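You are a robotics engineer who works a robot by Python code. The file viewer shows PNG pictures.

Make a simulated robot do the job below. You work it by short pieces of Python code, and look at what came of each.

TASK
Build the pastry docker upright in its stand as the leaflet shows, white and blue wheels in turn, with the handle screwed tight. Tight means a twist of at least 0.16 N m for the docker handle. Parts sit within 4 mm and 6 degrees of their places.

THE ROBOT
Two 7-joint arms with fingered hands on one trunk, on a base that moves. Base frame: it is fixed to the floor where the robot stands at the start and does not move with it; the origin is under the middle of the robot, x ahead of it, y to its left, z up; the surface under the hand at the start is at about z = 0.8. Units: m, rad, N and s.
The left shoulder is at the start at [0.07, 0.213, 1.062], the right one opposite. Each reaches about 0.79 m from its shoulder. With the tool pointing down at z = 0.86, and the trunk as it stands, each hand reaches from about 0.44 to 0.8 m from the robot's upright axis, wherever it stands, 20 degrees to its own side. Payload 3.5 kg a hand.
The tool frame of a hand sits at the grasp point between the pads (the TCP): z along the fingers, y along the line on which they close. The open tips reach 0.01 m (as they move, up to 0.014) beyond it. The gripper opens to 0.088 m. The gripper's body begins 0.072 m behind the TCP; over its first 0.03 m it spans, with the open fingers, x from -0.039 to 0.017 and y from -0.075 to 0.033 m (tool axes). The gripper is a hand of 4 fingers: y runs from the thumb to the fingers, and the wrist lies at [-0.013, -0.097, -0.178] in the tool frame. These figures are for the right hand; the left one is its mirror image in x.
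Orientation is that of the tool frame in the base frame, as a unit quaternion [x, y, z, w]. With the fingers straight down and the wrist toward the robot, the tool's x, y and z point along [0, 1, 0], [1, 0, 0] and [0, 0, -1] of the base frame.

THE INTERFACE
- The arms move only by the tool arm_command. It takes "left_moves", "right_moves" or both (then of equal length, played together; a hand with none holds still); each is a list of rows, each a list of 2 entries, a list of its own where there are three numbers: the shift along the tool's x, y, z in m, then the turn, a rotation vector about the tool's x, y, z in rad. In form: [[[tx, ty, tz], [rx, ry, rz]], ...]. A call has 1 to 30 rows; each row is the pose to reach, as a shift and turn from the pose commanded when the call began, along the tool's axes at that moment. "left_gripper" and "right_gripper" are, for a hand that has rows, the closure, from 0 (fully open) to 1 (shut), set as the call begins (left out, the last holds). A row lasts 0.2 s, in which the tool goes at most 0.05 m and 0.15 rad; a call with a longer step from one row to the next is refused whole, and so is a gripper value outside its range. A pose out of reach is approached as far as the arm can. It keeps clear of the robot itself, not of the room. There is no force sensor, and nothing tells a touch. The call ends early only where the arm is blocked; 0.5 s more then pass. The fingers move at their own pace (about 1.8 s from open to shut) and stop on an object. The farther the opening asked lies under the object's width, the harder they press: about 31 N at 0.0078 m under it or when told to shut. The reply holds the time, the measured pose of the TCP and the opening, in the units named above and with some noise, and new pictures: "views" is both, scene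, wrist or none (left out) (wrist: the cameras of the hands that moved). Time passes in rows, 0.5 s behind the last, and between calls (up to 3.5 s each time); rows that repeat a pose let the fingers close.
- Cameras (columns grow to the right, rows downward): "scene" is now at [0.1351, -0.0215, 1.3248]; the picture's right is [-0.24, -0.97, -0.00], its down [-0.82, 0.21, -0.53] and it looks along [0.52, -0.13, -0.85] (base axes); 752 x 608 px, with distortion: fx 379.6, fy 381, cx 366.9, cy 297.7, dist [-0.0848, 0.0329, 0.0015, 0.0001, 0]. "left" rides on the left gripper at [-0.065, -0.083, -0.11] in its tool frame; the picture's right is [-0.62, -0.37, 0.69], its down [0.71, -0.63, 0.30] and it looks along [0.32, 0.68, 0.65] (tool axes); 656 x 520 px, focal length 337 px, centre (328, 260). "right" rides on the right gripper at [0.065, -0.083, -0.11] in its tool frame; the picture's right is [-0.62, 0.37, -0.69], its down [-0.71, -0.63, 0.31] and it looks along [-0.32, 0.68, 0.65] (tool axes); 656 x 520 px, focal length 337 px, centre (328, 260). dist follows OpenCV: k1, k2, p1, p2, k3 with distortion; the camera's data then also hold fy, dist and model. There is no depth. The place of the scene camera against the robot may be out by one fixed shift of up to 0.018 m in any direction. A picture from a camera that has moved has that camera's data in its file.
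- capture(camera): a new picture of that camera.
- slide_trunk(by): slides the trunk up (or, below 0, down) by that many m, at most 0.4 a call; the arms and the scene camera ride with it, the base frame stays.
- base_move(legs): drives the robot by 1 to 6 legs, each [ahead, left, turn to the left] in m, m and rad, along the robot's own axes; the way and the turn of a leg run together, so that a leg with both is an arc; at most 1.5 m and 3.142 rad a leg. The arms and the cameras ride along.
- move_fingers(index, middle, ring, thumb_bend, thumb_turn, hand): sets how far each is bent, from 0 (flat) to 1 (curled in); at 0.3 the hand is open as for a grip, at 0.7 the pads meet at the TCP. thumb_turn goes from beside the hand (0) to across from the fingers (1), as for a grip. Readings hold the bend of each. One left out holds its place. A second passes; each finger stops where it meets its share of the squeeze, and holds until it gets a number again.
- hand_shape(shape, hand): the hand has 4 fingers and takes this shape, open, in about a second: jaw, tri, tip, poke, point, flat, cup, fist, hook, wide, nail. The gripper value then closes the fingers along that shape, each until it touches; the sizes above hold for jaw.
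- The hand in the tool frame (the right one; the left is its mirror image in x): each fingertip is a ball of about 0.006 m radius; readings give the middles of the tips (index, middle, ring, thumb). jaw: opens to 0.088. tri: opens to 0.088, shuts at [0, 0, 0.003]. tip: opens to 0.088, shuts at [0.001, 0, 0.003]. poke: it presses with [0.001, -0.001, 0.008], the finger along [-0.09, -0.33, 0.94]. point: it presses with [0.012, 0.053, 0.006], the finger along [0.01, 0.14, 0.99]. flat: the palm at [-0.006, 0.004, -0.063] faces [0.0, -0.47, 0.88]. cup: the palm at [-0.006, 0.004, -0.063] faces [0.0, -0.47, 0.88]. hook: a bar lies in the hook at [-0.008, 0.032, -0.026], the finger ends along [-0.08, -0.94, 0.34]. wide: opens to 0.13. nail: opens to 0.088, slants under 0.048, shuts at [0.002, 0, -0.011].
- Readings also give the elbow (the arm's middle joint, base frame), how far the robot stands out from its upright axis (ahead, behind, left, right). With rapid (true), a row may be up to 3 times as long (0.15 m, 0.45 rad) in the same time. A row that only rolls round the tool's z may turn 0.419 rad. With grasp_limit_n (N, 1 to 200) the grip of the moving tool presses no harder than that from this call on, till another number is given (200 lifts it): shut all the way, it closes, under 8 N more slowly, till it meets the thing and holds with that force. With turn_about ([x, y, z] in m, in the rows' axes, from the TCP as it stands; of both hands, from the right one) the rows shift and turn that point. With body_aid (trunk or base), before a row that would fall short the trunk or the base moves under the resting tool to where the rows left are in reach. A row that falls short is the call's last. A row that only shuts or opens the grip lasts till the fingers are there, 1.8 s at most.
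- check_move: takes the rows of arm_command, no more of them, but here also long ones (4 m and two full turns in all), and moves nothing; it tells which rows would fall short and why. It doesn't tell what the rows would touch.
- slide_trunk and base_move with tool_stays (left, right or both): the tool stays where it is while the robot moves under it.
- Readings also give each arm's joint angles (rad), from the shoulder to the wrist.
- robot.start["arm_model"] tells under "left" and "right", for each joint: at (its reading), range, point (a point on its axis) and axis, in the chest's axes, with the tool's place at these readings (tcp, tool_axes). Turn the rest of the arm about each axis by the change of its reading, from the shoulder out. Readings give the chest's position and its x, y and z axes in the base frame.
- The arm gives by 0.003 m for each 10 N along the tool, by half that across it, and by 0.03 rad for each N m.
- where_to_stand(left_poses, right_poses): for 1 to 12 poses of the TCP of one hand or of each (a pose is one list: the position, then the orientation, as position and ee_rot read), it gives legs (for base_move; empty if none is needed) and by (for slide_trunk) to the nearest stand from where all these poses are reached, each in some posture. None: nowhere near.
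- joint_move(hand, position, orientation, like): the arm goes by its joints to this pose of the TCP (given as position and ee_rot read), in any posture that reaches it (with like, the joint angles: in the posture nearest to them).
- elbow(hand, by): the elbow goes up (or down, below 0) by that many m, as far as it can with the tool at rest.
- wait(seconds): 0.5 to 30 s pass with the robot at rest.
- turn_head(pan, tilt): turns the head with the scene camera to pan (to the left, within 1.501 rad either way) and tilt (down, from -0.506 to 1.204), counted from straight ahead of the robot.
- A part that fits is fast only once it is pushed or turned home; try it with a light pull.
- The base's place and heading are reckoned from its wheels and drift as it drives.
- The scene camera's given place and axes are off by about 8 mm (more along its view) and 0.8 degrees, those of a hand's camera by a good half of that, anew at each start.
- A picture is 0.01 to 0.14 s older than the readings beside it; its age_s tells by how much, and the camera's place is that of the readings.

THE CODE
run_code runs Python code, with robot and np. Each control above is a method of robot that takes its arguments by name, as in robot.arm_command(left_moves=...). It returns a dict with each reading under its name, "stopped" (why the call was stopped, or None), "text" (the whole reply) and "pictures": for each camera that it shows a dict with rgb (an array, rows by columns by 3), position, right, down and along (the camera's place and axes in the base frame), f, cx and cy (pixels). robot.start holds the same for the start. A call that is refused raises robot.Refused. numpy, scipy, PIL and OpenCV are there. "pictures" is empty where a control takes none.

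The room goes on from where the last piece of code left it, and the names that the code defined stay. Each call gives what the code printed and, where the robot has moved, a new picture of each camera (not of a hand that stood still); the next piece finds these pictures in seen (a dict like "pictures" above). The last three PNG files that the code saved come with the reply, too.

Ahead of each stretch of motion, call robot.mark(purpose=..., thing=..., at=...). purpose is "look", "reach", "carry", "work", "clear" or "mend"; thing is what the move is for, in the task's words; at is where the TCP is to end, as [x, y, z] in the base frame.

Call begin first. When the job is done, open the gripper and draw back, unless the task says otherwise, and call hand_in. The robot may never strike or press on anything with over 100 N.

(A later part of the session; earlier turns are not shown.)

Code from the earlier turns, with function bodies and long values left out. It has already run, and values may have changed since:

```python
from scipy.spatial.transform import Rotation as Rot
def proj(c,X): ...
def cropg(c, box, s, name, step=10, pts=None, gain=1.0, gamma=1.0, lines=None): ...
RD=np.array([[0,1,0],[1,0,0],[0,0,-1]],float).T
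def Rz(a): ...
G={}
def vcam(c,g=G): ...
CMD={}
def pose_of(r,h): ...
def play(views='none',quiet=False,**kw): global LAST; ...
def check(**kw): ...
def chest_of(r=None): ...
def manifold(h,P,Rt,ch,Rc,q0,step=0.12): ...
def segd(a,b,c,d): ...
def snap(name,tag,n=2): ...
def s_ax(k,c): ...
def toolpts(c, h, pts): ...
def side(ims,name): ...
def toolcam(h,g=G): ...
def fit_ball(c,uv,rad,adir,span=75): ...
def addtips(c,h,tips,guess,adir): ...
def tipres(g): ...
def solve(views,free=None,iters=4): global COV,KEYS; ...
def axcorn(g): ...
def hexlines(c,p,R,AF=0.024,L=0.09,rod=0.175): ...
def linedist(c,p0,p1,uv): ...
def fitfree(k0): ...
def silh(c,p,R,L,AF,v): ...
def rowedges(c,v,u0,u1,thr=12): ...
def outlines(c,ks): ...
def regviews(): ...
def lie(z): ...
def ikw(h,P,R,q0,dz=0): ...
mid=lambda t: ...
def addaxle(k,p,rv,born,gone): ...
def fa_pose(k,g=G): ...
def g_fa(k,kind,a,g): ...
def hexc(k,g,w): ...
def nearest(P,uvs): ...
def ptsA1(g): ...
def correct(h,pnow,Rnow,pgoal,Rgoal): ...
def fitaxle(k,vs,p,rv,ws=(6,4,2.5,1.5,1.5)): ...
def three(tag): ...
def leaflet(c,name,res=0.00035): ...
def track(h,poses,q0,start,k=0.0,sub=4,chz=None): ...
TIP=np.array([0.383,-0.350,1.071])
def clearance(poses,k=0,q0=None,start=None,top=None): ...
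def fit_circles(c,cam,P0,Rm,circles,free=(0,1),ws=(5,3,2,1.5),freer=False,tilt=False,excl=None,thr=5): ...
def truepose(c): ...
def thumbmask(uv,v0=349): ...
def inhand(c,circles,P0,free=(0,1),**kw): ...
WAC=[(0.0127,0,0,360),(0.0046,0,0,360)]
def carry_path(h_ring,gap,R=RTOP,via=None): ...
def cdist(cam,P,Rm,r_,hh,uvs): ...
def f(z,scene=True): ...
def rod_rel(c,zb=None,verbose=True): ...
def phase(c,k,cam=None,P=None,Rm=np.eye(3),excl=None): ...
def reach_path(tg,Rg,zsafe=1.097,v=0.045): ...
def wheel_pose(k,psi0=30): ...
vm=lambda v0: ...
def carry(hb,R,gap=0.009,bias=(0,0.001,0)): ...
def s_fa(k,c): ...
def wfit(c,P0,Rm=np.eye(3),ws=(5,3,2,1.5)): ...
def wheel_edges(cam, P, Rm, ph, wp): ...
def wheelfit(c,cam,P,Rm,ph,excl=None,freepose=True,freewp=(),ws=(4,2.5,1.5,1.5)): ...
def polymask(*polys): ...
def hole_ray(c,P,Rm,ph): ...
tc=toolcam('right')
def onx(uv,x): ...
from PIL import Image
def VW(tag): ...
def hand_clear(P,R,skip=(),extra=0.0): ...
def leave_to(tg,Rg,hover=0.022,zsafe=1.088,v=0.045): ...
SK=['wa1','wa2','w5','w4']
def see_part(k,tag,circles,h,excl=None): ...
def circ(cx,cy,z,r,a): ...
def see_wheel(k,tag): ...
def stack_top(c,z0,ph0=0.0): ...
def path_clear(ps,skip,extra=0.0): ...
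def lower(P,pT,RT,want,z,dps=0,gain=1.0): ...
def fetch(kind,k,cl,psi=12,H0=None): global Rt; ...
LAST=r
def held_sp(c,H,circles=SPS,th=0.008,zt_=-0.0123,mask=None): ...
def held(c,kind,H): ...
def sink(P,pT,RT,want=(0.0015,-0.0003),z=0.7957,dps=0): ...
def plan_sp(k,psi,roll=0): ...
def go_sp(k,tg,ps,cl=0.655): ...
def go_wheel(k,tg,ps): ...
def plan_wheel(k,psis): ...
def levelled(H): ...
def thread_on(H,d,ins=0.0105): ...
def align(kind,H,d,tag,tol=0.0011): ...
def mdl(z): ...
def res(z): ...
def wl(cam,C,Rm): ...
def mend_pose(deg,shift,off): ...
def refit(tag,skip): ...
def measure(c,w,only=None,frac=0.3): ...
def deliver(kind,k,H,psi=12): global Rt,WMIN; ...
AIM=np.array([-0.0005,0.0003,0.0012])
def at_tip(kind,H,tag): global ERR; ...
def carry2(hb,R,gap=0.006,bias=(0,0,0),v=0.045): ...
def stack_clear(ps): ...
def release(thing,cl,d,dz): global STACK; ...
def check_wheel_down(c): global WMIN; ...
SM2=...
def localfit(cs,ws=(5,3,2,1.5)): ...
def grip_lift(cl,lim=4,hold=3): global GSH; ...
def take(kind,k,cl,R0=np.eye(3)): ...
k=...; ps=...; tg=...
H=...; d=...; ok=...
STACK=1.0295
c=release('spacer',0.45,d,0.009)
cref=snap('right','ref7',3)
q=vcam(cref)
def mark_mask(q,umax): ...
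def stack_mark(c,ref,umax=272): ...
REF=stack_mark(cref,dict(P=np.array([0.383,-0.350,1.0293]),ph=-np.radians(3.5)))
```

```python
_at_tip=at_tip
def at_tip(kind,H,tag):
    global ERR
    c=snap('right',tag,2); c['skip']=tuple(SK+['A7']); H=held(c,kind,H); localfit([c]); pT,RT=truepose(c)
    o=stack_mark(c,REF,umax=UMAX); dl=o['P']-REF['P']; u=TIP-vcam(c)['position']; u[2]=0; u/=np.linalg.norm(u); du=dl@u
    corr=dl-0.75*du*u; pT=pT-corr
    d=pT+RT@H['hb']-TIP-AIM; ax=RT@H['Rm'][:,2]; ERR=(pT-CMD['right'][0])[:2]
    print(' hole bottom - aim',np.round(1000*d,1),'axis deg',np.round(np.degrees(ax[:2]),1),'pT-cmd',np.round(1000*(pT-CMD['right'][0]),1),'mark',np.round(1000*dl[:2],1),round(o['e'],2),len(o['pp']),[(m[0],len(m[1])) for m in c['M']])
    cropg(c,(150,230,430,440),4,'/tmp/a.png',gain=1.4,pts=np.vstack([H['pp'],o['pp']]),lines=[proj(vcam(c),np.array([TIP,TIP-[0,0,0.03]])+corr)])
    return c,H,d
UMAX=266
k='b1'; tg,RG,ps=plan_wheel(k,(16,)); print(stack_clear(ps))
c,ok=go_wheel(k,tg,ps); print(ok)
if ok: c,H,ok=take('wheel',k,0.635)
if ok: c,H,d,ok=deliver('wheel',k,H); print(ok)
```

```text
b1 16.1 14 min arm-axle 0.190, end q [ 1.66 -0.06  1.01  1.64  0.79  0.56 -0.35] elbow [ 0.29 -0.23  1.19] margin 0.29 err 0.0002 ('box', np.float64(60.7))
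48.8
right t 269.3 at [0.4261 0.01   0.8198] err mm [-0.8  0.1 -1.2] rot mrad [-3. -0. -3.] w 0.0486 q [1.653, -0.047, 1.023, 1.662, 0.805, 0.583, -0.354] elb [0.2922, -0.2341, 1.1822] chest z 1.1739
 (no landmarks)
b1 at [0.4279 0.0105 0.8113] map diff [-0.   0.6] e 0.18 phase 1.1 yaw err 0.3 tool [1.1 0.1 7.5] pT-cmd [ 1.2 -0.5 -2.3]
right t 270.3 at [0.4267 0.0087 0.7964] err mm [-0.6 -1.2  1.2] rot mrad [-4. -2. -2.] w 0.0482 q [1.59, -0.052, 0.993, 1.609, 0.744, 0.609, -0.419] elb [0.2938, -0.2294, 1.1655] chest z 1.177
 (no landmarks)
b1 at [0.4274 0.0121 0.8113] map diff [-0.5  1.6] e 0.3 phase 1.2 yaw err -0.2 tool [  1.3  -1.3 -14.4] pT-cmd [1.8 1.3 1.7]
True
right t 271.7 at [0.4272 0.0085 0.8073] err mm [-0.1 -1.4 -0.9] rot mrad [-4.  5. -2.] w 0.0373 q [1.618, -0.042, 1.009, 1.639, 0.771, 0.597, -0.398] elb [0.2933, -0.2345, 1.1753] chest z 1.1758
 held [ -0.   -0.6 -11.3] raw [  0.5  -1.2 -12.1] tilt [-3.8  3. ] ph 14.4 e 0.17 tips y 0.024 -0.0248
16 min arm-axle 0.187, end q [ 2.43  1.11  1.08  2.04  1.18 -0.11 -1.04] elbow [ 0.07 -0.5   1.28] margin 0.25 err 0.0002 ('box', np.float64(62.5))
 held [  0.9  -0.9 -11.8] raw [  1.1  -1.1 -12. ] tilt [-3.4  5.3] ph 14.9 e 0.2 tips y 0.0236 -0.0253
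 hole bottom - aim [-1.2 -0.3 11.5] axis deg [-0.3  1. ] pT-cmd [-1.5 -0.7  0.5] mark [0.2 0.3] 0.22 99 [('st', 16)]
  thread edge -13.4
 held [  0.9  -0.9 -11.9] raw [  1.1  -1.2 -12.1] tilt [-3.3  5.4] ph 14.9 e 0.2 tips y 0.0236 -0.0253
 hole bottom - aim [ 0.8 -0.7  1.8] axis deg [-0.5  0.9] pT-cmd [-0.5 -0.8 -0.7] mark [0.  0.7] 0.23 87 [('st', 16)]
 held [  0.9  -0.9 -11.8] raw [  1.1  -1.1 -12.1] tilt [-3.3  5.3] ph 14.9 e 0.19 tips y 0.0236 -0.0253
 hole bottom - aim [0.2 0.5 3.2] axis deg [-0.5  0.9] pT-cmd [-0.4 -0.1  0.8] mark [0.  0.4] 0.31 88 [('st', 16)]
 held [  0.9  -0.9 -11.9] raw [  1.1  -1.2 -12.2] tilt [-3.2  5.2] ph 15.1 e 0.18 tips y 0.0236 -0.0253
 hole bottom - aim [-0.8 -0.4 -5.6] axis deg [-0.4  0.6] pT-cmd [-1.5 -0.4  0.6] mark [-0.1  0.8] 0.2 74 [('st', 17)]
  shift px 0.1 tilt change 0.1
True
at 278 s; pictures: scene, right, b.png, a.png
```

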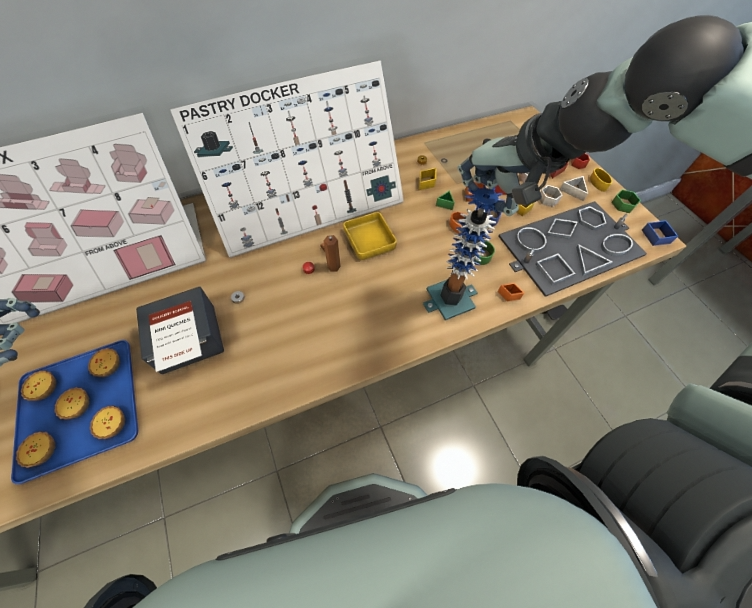

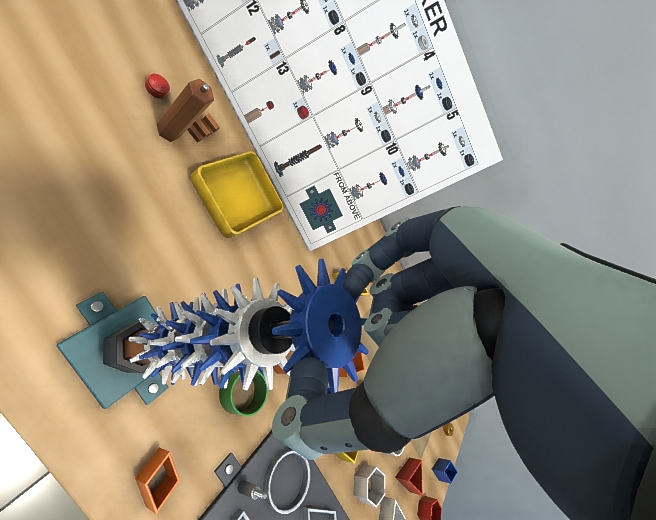

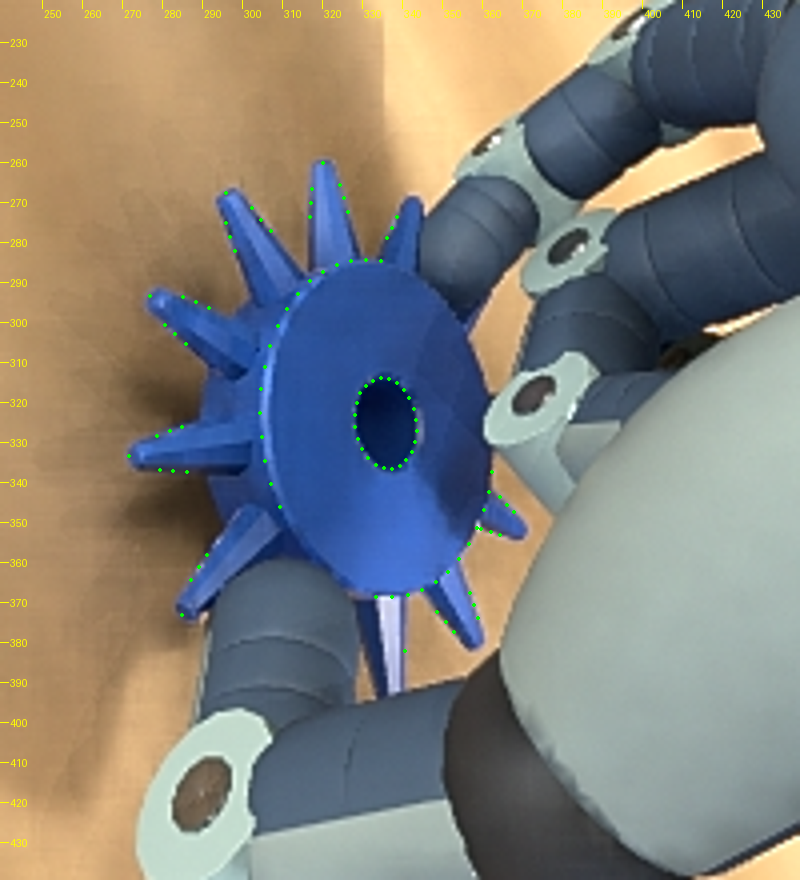

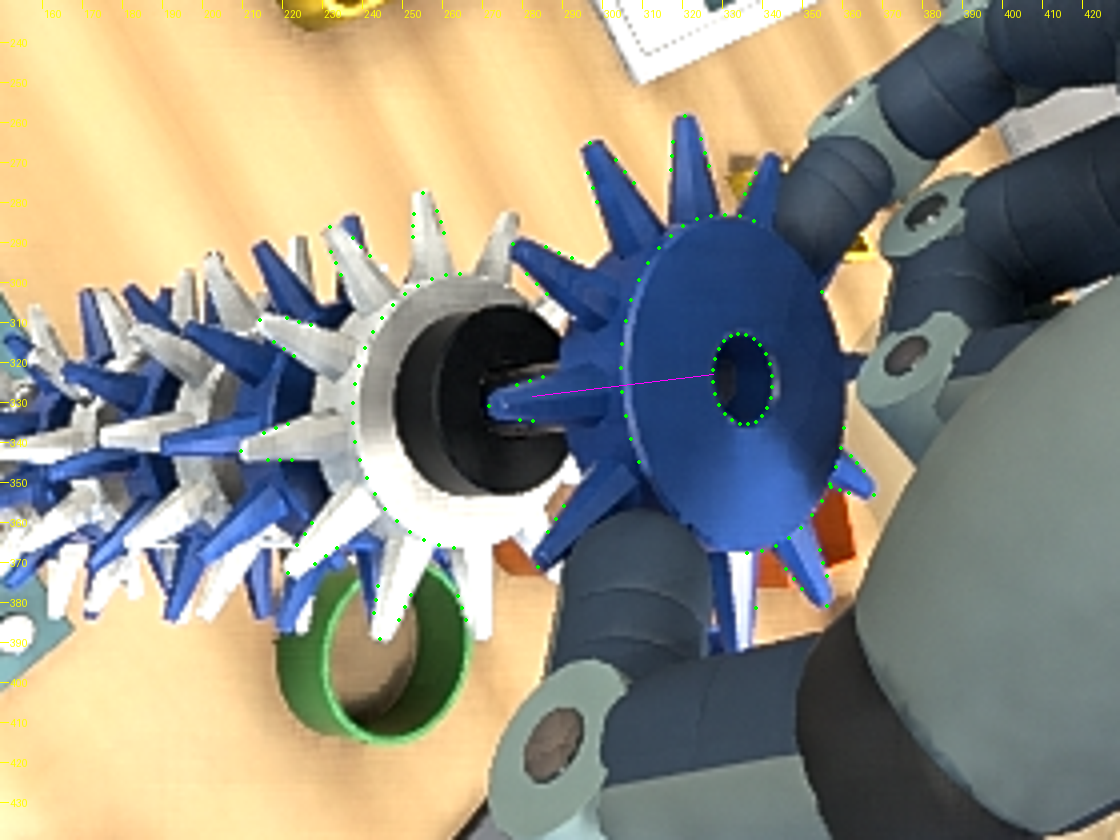

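```python
c=release('blue wheel',0.44,d,0.010)
WMIN=STACK-0.896+0.003; WMAX=0.172
cref=snap('right','ref8',3); cref['skip']=tuple(SK); localfit([cref]); print([(m[0],len(m[1])) for m in cref['M']],rod_rel(cref)[:2],truepose(cref)[0]-CMD['right'][0])
o=stack_top(cref,1.0485)
q=vcam(cref)
def mark_mask(q,umax):
    u0=proj(q,np.array([TIP[0],TIP[1],1.05])); 
    return lambda uv:(uv[:,0]>umax)|(np.linalg.norm((uv-u0)/[18,18],axis=1)<1)
REF=stack_mark(cref,dict(P=np.array([0.383,-0.350,1.0485]),ph=o[2]),umax=285); print(REF['P'],np.degrees(REF['ph']),REF['e'],len(REF['pp']))
cropg(cref,(180,250,380,420),5,'/tmp/a.png',gain=1.2,pts=REF['pp'],lines=[proj(q,np.array([TIP,TIP-[0,0,0.02]]))])
k='wa1'; v=VW('Ts7'); P_,_,rad,e,pp=fit_circles(v,vcam(v),[0.5505,0.045,G['zt']+0.007],np.eye(3),WAC,free=(0,1)); print(P_,e)
G['wa1x'],G['wa1y']=0.5505,0.045
for psi in (0,10,20,30,40): print(psi,hand_clear(np.array([0.5505,0.045,0.797]),Rz(psi)@RD,skip=SK,extra=0.002))
tg,RG,ps=plan_sp(k,22); check(right=ps+[(tg,RG)])
```

```text
[('st', 17), ('A7', 28)] (np.float64(-0.01378384114533815), np.float64(0.2815817429158475)) [-0.001  -0.0003 -0.0002]
stack top [ 0.3826 -0.3493  1.0473] axis [-0.0024  0.0028 -1.    ] phase -8.9 e 0.2
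[ 0.3818 -0.349   1.0485] 9.13564247306911 0.24753842971738066 60
[0.5504 0.0451 0.8081] 0.271313315448362
0 ('box', np.float64(11.9))
10 ('box', np.float64(11.9))
20 ('box', np.float64(16.1))
30 ('box', np.float64(24.2))
40 ('box', np.float64(20.4))
wa1 22 15 min arm-axle 0.204, end q [ 1.52 -0.26  1.01  0.87  0.62  0.13 -0.84] elbow [ 0.29 -0.17  1.15] margin 0.14 err 0.0002 ('box', np.float64(18.8))
every row is in reach
right fingertips at the last pose, as now bent (base frame): [[0.579, 0.055, 0.807], [0.55, 0.036, 0.837], [0.553, 0.022, 0.844], [0.521, 0.031, 0.807]]
at 279 s; pictures: scene, right, c.png, a.png
```

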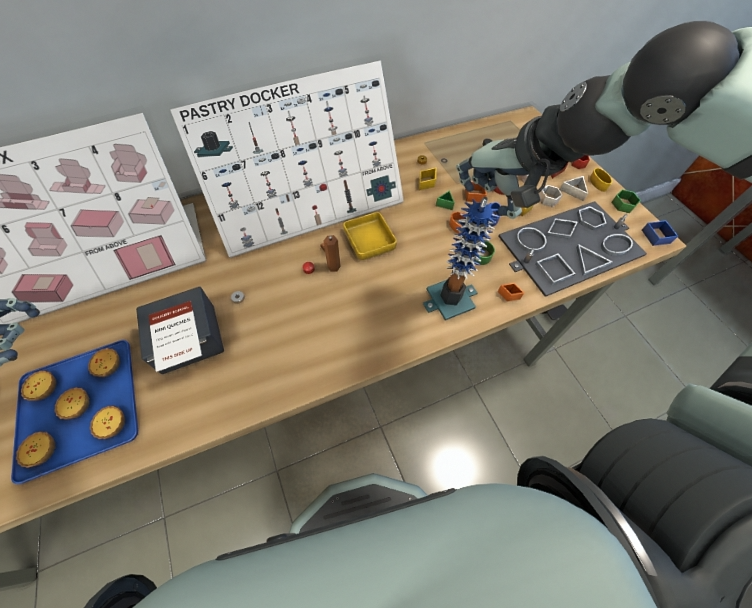

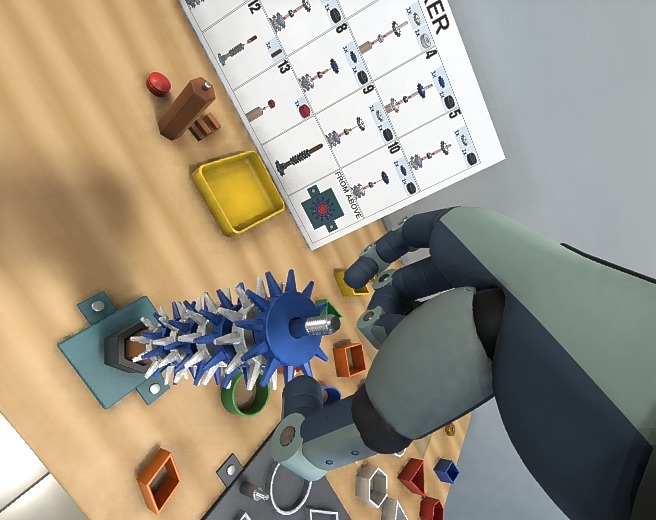

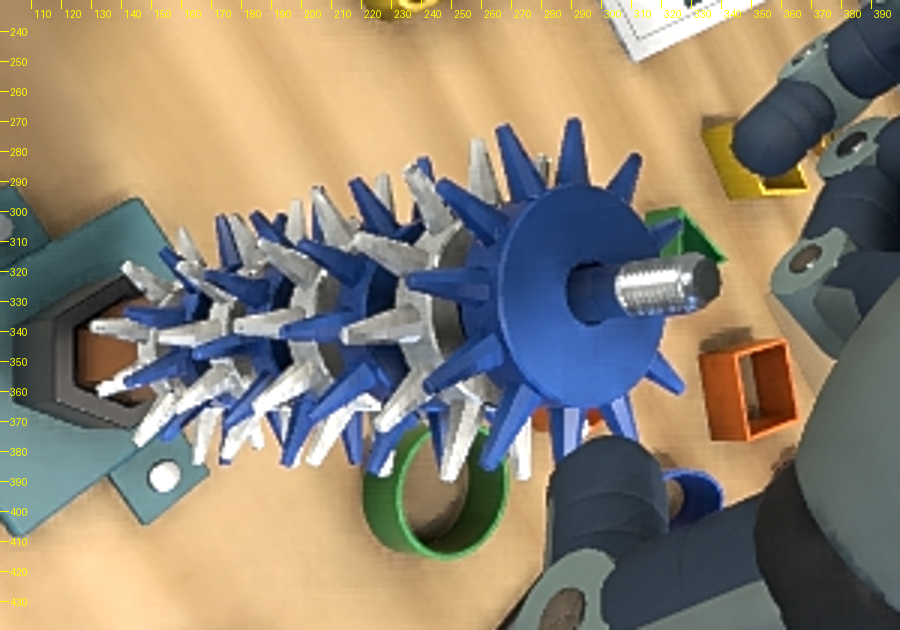

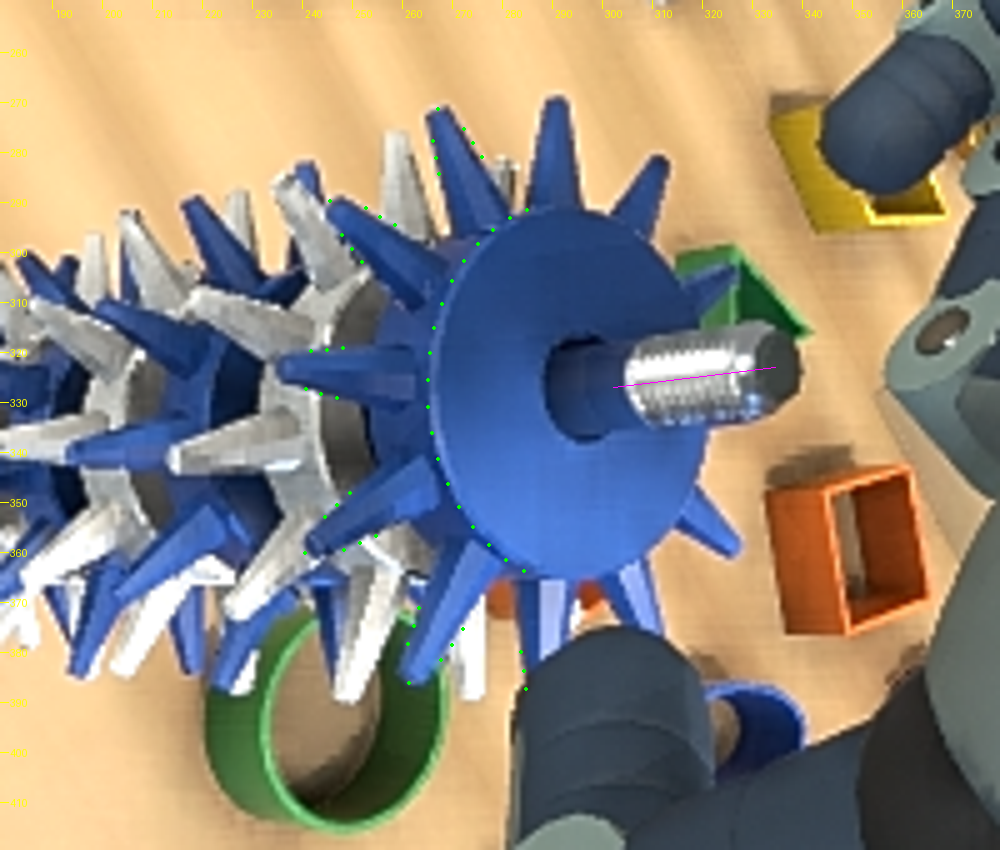

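```python
STACK=1.047
REF=stack_mark(cref,dict(P=np.array([0.383,-0.350,1.047]),ph=REF['ph']),umax=285); print(REF['P']); UMAX=280
tg,RG,ps=plan_sp(k,28); print(stack_clear(ps[2:]))
robot.mark(purpose='reach',thing='washer',at=list(map(float,tg)))
r=play(right=ps,right_gripper=0.61)
WM=polymask([(332,262),(400,230),(450,300),(450,440),(270,440),(292,356),(314,350),(334,364),(360,372),(364,336),(352,325),(356,304),(334,298)])
c,P,pT,RT,pp=see_part(k,'Rwa',WAC,0.007,excl=WM); G[k+'x'],G[k+'y']=P[:2]
a=cropg(c,(220,240,400,420),4,None,gain=1.2,pts=pp)
P2,_,_,e,pp2=inhand(c,WAC,RT.T@(P-pT),free=(0,1,2),excl=WM); print('by size',P2,e)
sink(P,pT,RT,want=(0.0012,-0.0005),z=0.7953)
c,P,pT,RT,pp=see_part(k,'Rwab',WAC,0.007,excl=WM)
P2,_,_,e,pp2=inhand(c,WAC,RT.T@(P-pT),free=(0,1,2),excl=WM); print('by size',P2,e)
b=cropg(c,(240,240,420,420),4,None,gain=1.2,pts=pp)
im=Image.new('RGB',(a.width*2,a.height)); im.paste(a,(0,0)); im.paste(b,(a.width,0)); im.save('/tmp/a.png')
```

```text
[ 0.3828 -0.3494  1.047 ]
wa1 28 15 min arm-axle 0.203, end q [ 1.51 -0.23  1.02  0.87  0.57  0.07 -0.95] elbow [ 0.29 -0.18  1.14] margin 0.17 err 0.0002 ('box', np.float64(25.5))
58.9
right t 282.1 at [0.5529 0.0425 0.8189] err mm [ 1.9 -0.9 -2.1] rot mrad [ 2.  3. -0.] w 0.0348 q [1.522, -0.216, 1.009, 0.895, 0.56, 0.077, -0.941] elb [0.2902, -0.183, 1.152] chest z 1.1768
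 (no landmarks)
wa1 at [0.5505 0.0453 0.8081] map diff [0.  0.3] e 0.4 tool [ 3.2 -1.2 12.5] pT-cmd [ 2.1 -0.3 -0.5] tips [0.0006, 0.0233, -0.011] [0.0013, -0.0245, -0.0126]
by size [ 0.0044 -0.0029  0.0099] 0.23123593809154816
right t 283.0 at [0.5508 0.0448 0.795 ] err mm [ 0.3  0.7 -0.3] rot mrad [ 1.  2. -3.] w 0.0349 q [1.459, -0.246, 0.972, 0.826, 0.517, 0.073, -0.956] elb [0.2889, -0.1709, 1.1278] chest z 1.1769
 (no landmarks)
wa1 at [0.5501 0.0453 0.8081] map diff [-0.4  0.1] e 0.35 tool [  2.3  -1.6 -12.8] pT-cmd [ 2.1 -0.1  0. ] tips [0.0006, 0.0233, -0.011] [0.0013, -0.0245, -0.0126]
by size [ 0.003  -0.0024 -0.0138] 0.32269830970961505
at 283 s; pictures: scene, right, a.png
```

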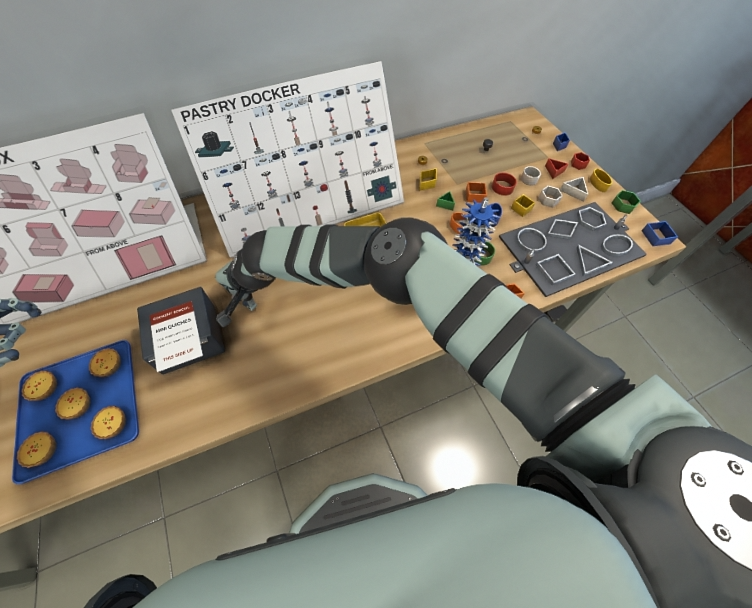

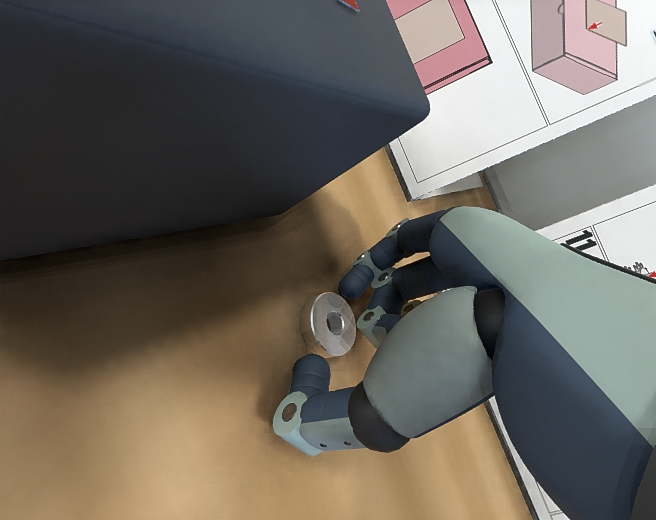

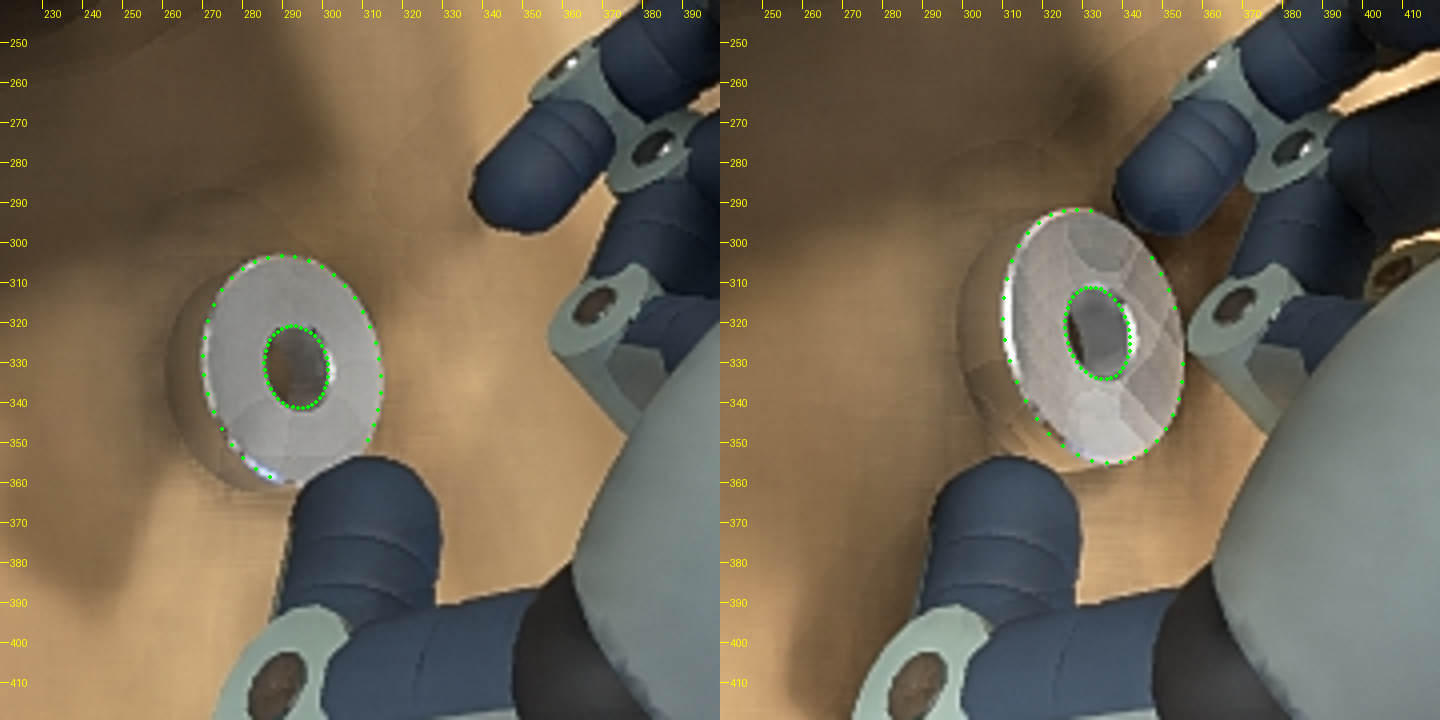

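```python
robot.mark(purpose='carry',thing='washer',at=[0.383,-0.350,1.06])
r=grip_lift(0.742,hold=3)
WM2=polymask([(331,289),(345,260),(400,230),(450,300),(450,440),(270,440),(292,352),(303,341),(320,339),(334,350),(338,364),(358,372),(358,325),(356,306),(345,305),(338,294)])
def held_wa(c,H):
    ft=np.array(LAST['right_fingertips']); ym=(ft[0,1]+ft[3,1])/2; o=tc['position']
    P1,_,rad,e,pp=fit_circles(c,tc,[H['P'][0],H['P'][1],-0.0113],np.eye(3),WAC,free=(0,1),excl=WM2)
    P3,R3_,_,e3,_=fit_circles(c,tc,P1,np.eye(3),WAC,free=(0,1,2),tilt=True,excl=WM2)
    P2=o+(P1-o)*(ym+0.0002-o[1])/(P1[1]-o[1]); P2=0.5*P2+0.5*P1
    print(' held',np.round(1000*P2,1),'raw',np.round(1000*P1,1),'free',np.round(1000*P3,1),np.round(Rot.from_matrix(R3_).as_rotvec(degrees=True)[:2],1),'e',round(e,2),'n',len(pp),'tips y',ft[0,1],ft[3,1])
    return dict(P=P2,Rm=np.eye(3),ph=0,hb=P2+[0,0,0.007],pp=pp,e=e)
_held2=held
def held(c,kind,H): return held_wa(c,H) if kind=='washer' else _held2(c,kind,H)
H=held_wa(VW('Rwab'),dict(P=np.array([0.0014,-0.0005,-0.0113])))
c=snap('right','Gwa',2); H=held_wa(c,H)
cropg(c,(260,250,400,400),6,'/tmp/b.png',gain=1.4,pts=H['pp'])
```

```text
right t 285.1 at [0.549  0.0443 0.8076] err mm [-1.5  0.2 -0.7] rot mrad [ 2.  3. -0.] w 0.0222 q [1.499, -0.227, 0.986, 0.881, 0.538, 0.082, -0.937] elb [0.2917, -0.1819, 1.1403] chest z 1.1767
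 held [  1.3  -0.3 -11.2] raw [  1.4  -0.4 -11.3] free [  3.1  -2.4 -13.8] [0.  0.1] e 0.58 n 71 tips y 0.0172 -0.0179
 held [  1.8  -0.2 -11.3] raw [  1.8  -0.2 -11.3] free [  3.5  -2.2 -13.7] [0.9 0.3] e 0.36 n 70 tips y 0.0172 -0.0179
at 285 s; pictures: scene, right, b.png
```

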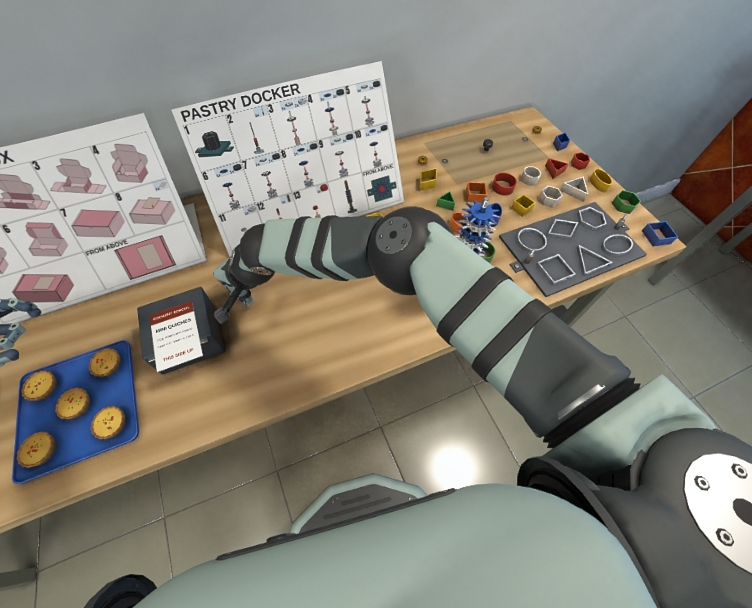

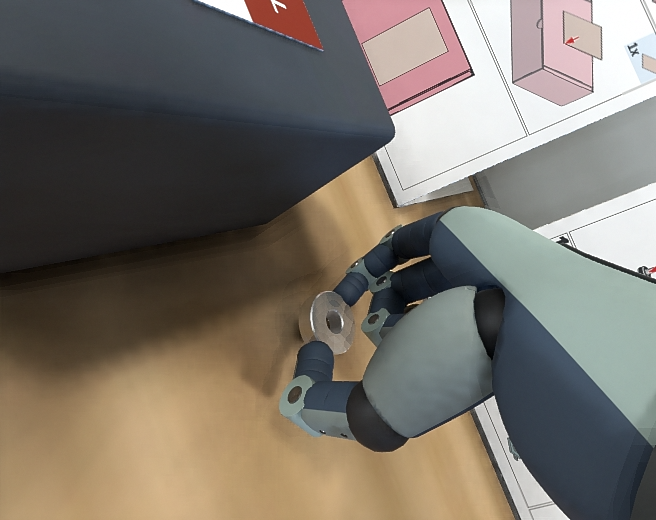

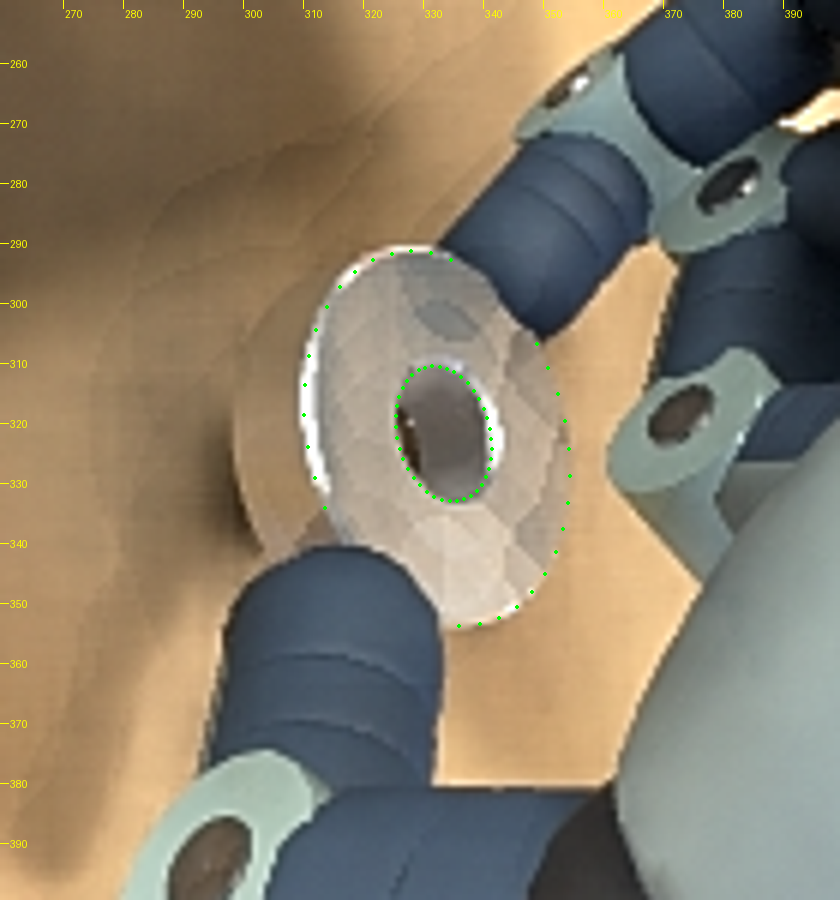

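```python
c,H,d,ok=deliver('washer','wa1',H,psi=18); print(ok)
```

```text
17 min arm-axle 0.201, end q [ 2.38  1.2   1.12  2.02  1.12 -0.15 -1.14] elbow [ 0.06 -0.51  1.26] margin 0.18 err 0.0002 ('box', np.float64(33.6))
 held [  1.8  -0.8 -11.5] raw [  1.6  -0.6 -11.3] free [  0.4   0.7 -10. ] [2.  0.5] e 0.35 n 71 tips y 0.0166 -0.019
 hole bottom - aim [ 0.3 -0.6 10.8] axis deg [-0.1 -0. ] pT-cmd [ 0.1  0.3 -0. ] mark [ 0.5 -0.3] 0.22 84 [('st', 19)]
  thread edge -13.1
 held [  1.8  -0.8 -11.6] raw [  1.6  -0.6 -11.3] free [  0.5   0.7 -10.1] [2.  0.6] e 0.36 n 71 tips y 0.0166 -0.019
 hole bottom - aim [ 0.5 -1.2  3.4] axis deg [-0.2  0. ] pT-cmd [-0.  -0.9  0.4] mark [ 0.5 -0.1] 0.22 78 [('st', 19)]
 held [  1.7  -0.8 -11.5] raw [  1.6  -0.6 -11.3] free [  0.4   0.8 -10. ] [2.  0.5] e 0.35 n 71 tips y 0.0166 -0.019
 hole bottom - aim [1.3 0.7 3.7] axis deg [-0.2 -0.1] pT-cmd [1.1 0.1 1.2] mark [0.4 0.1] 0.18 73 [('st', 19)]
 held [  1.8  -0.8 -11.5] raw [  1.6  -0.6 -11.3] free [  0.4   0.8 -10. ] [2.  0.6] e 0.43 n 71 tips y 0.0166 -0.019
 hole bottom - aim [-1.2  0.4  2.9] axis deg [-0.  -0.1] pT-cmd [-0.5  0.6  1.1] mark [-0.3  0.1] 0.19 74 [('st', 21)]
CHECK ALIGN
False
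at 291 s; pictures: scene, right, a.png
```

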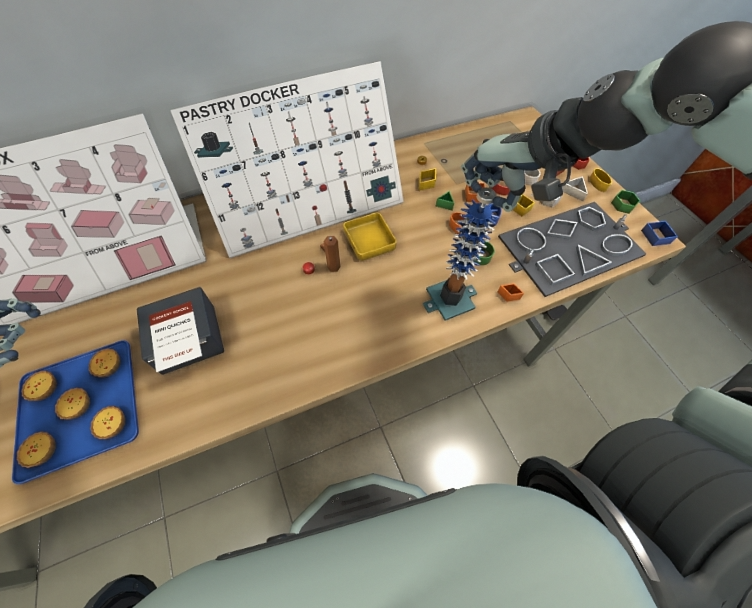

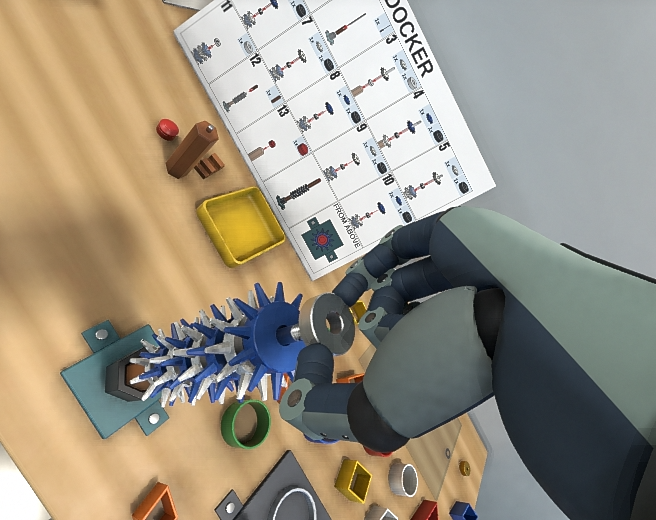

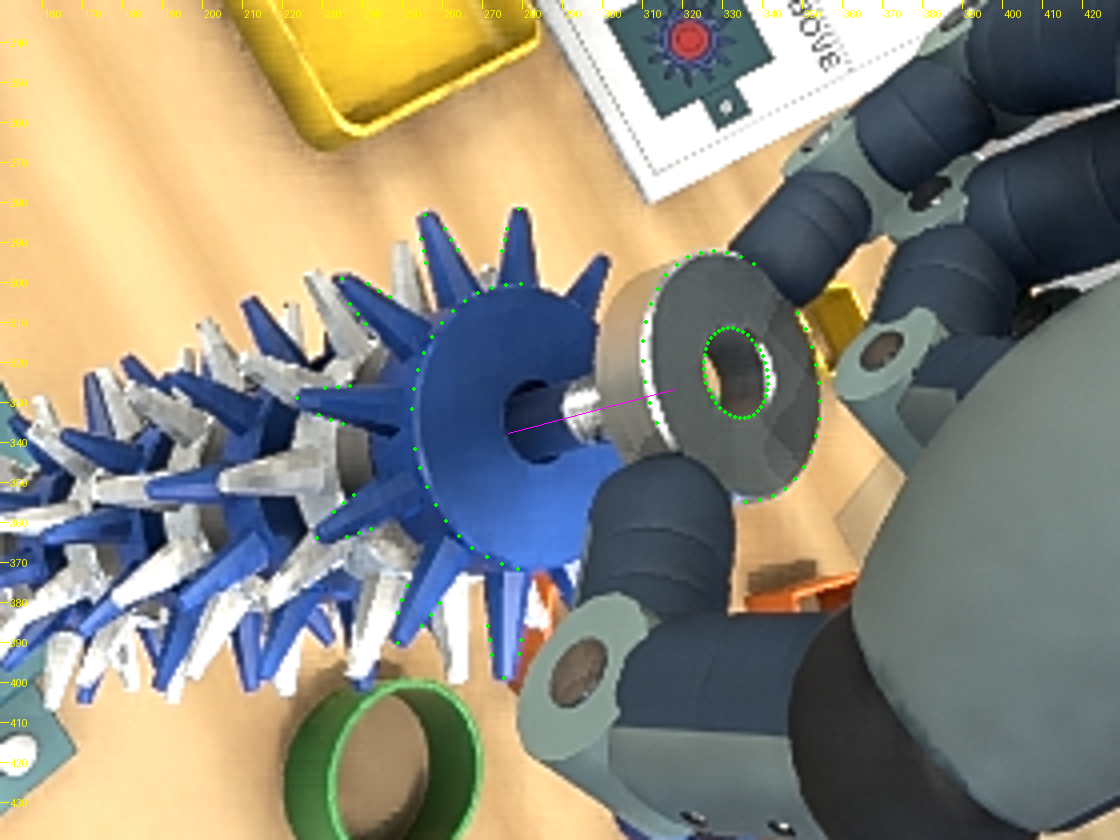

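```python
p,R=CMD['right']; p=p+[0.0005,-0.0001,0]; H0=H
play(right=[(p-[0,0,z],R) for z in (d[2]-0.0005,d[2]+0.0025,d[2]+0.0055)],quiet=True)
c,H,d=at_tip('washer',H,'Twaon'); print(np.linalg.norm(proj(tc,H['P'])-proj(tc,H0['P'])))
```

```text
held [  1.7  -0.8 -11.5] raw [  1.6  -0.6 -11.3] free [  1.    0.1 -10.6] [ 1.4 -0.5] e 0.33 n 71 tips y 0.0166 -0.019
 hole bottom - aim [-0.9  0.3 -4.3] axis deg [-0.1  0. ] pT-cmd [-0.7  0.6  2.3] mark [ 0.  -0.5] 0.21 56 [('st', 21)]
0.09399513904125385
at 292 s; pictures: scene, right, a.png
```

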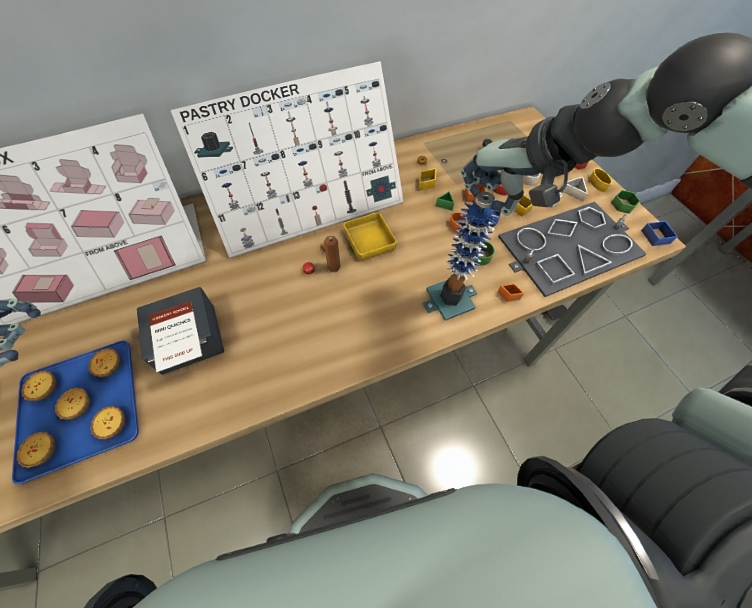

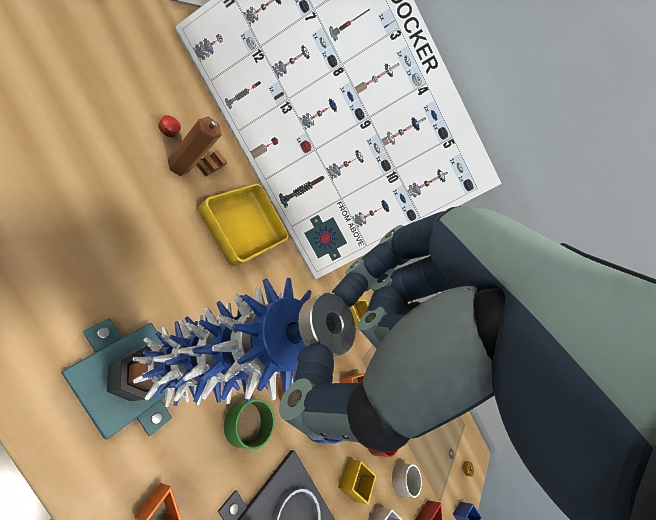

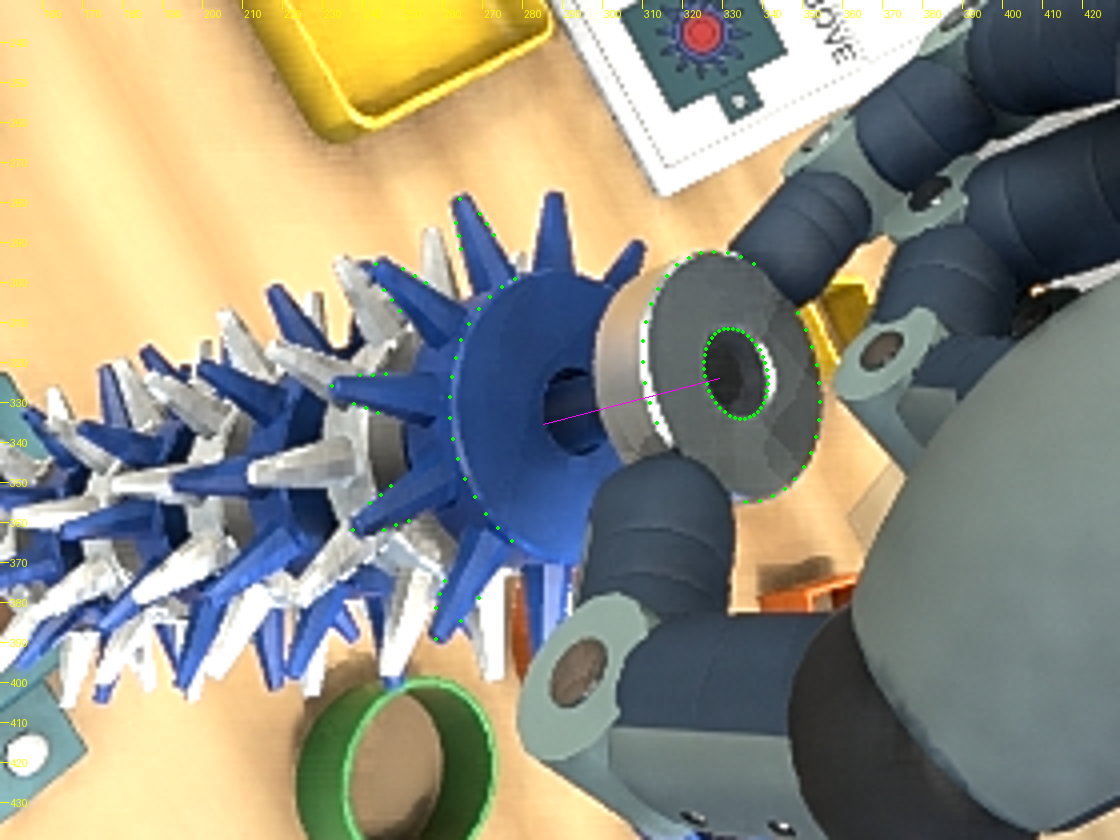

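```python
c=release('washer',0.5,d,0.007)
c=snap('right','ref9',3); c['skip']=tuple(SK+['A7']); localfit([c]); q=vcam(c)
o=stack_mark(c,REF,umax=280); print('mark',1000*(o['P']-REF['P']))
P_,_,rad,e,pp=fit_circles(c,q,[0.383,-0.350,1.054],np.eye(3),[(0.0127,0,0,360)],free=(0,1,2),excl=polymask([(308,312),(345,308),(345,338),(308,340)])); print('washer top',P_,e)
cropg(c,(220,250,380,400),6,'/tmp/a.png',gain=1.2,pts=pp,lines=[proj(q,np.array([TIP,TIP-[0,0,0.017]]))])
print(LAST["right joints allow a turn about the tool's z of"],LAST['right_joint angles'],LAST['trunk travel left (down, up)'])
```

```text
mark [ 0.6963 -0.239   0.    ]
washer top [ 0.3803 -0.3491  1.0582] 0.12883950493848007
[4.363, -3.316] [2.358, 1.23, 1.093, 2.053, 1.084, -0.11, -1.15] [-0.74, 0.1]
at 293 s; pictures: scene, right, c.png, a.png
```

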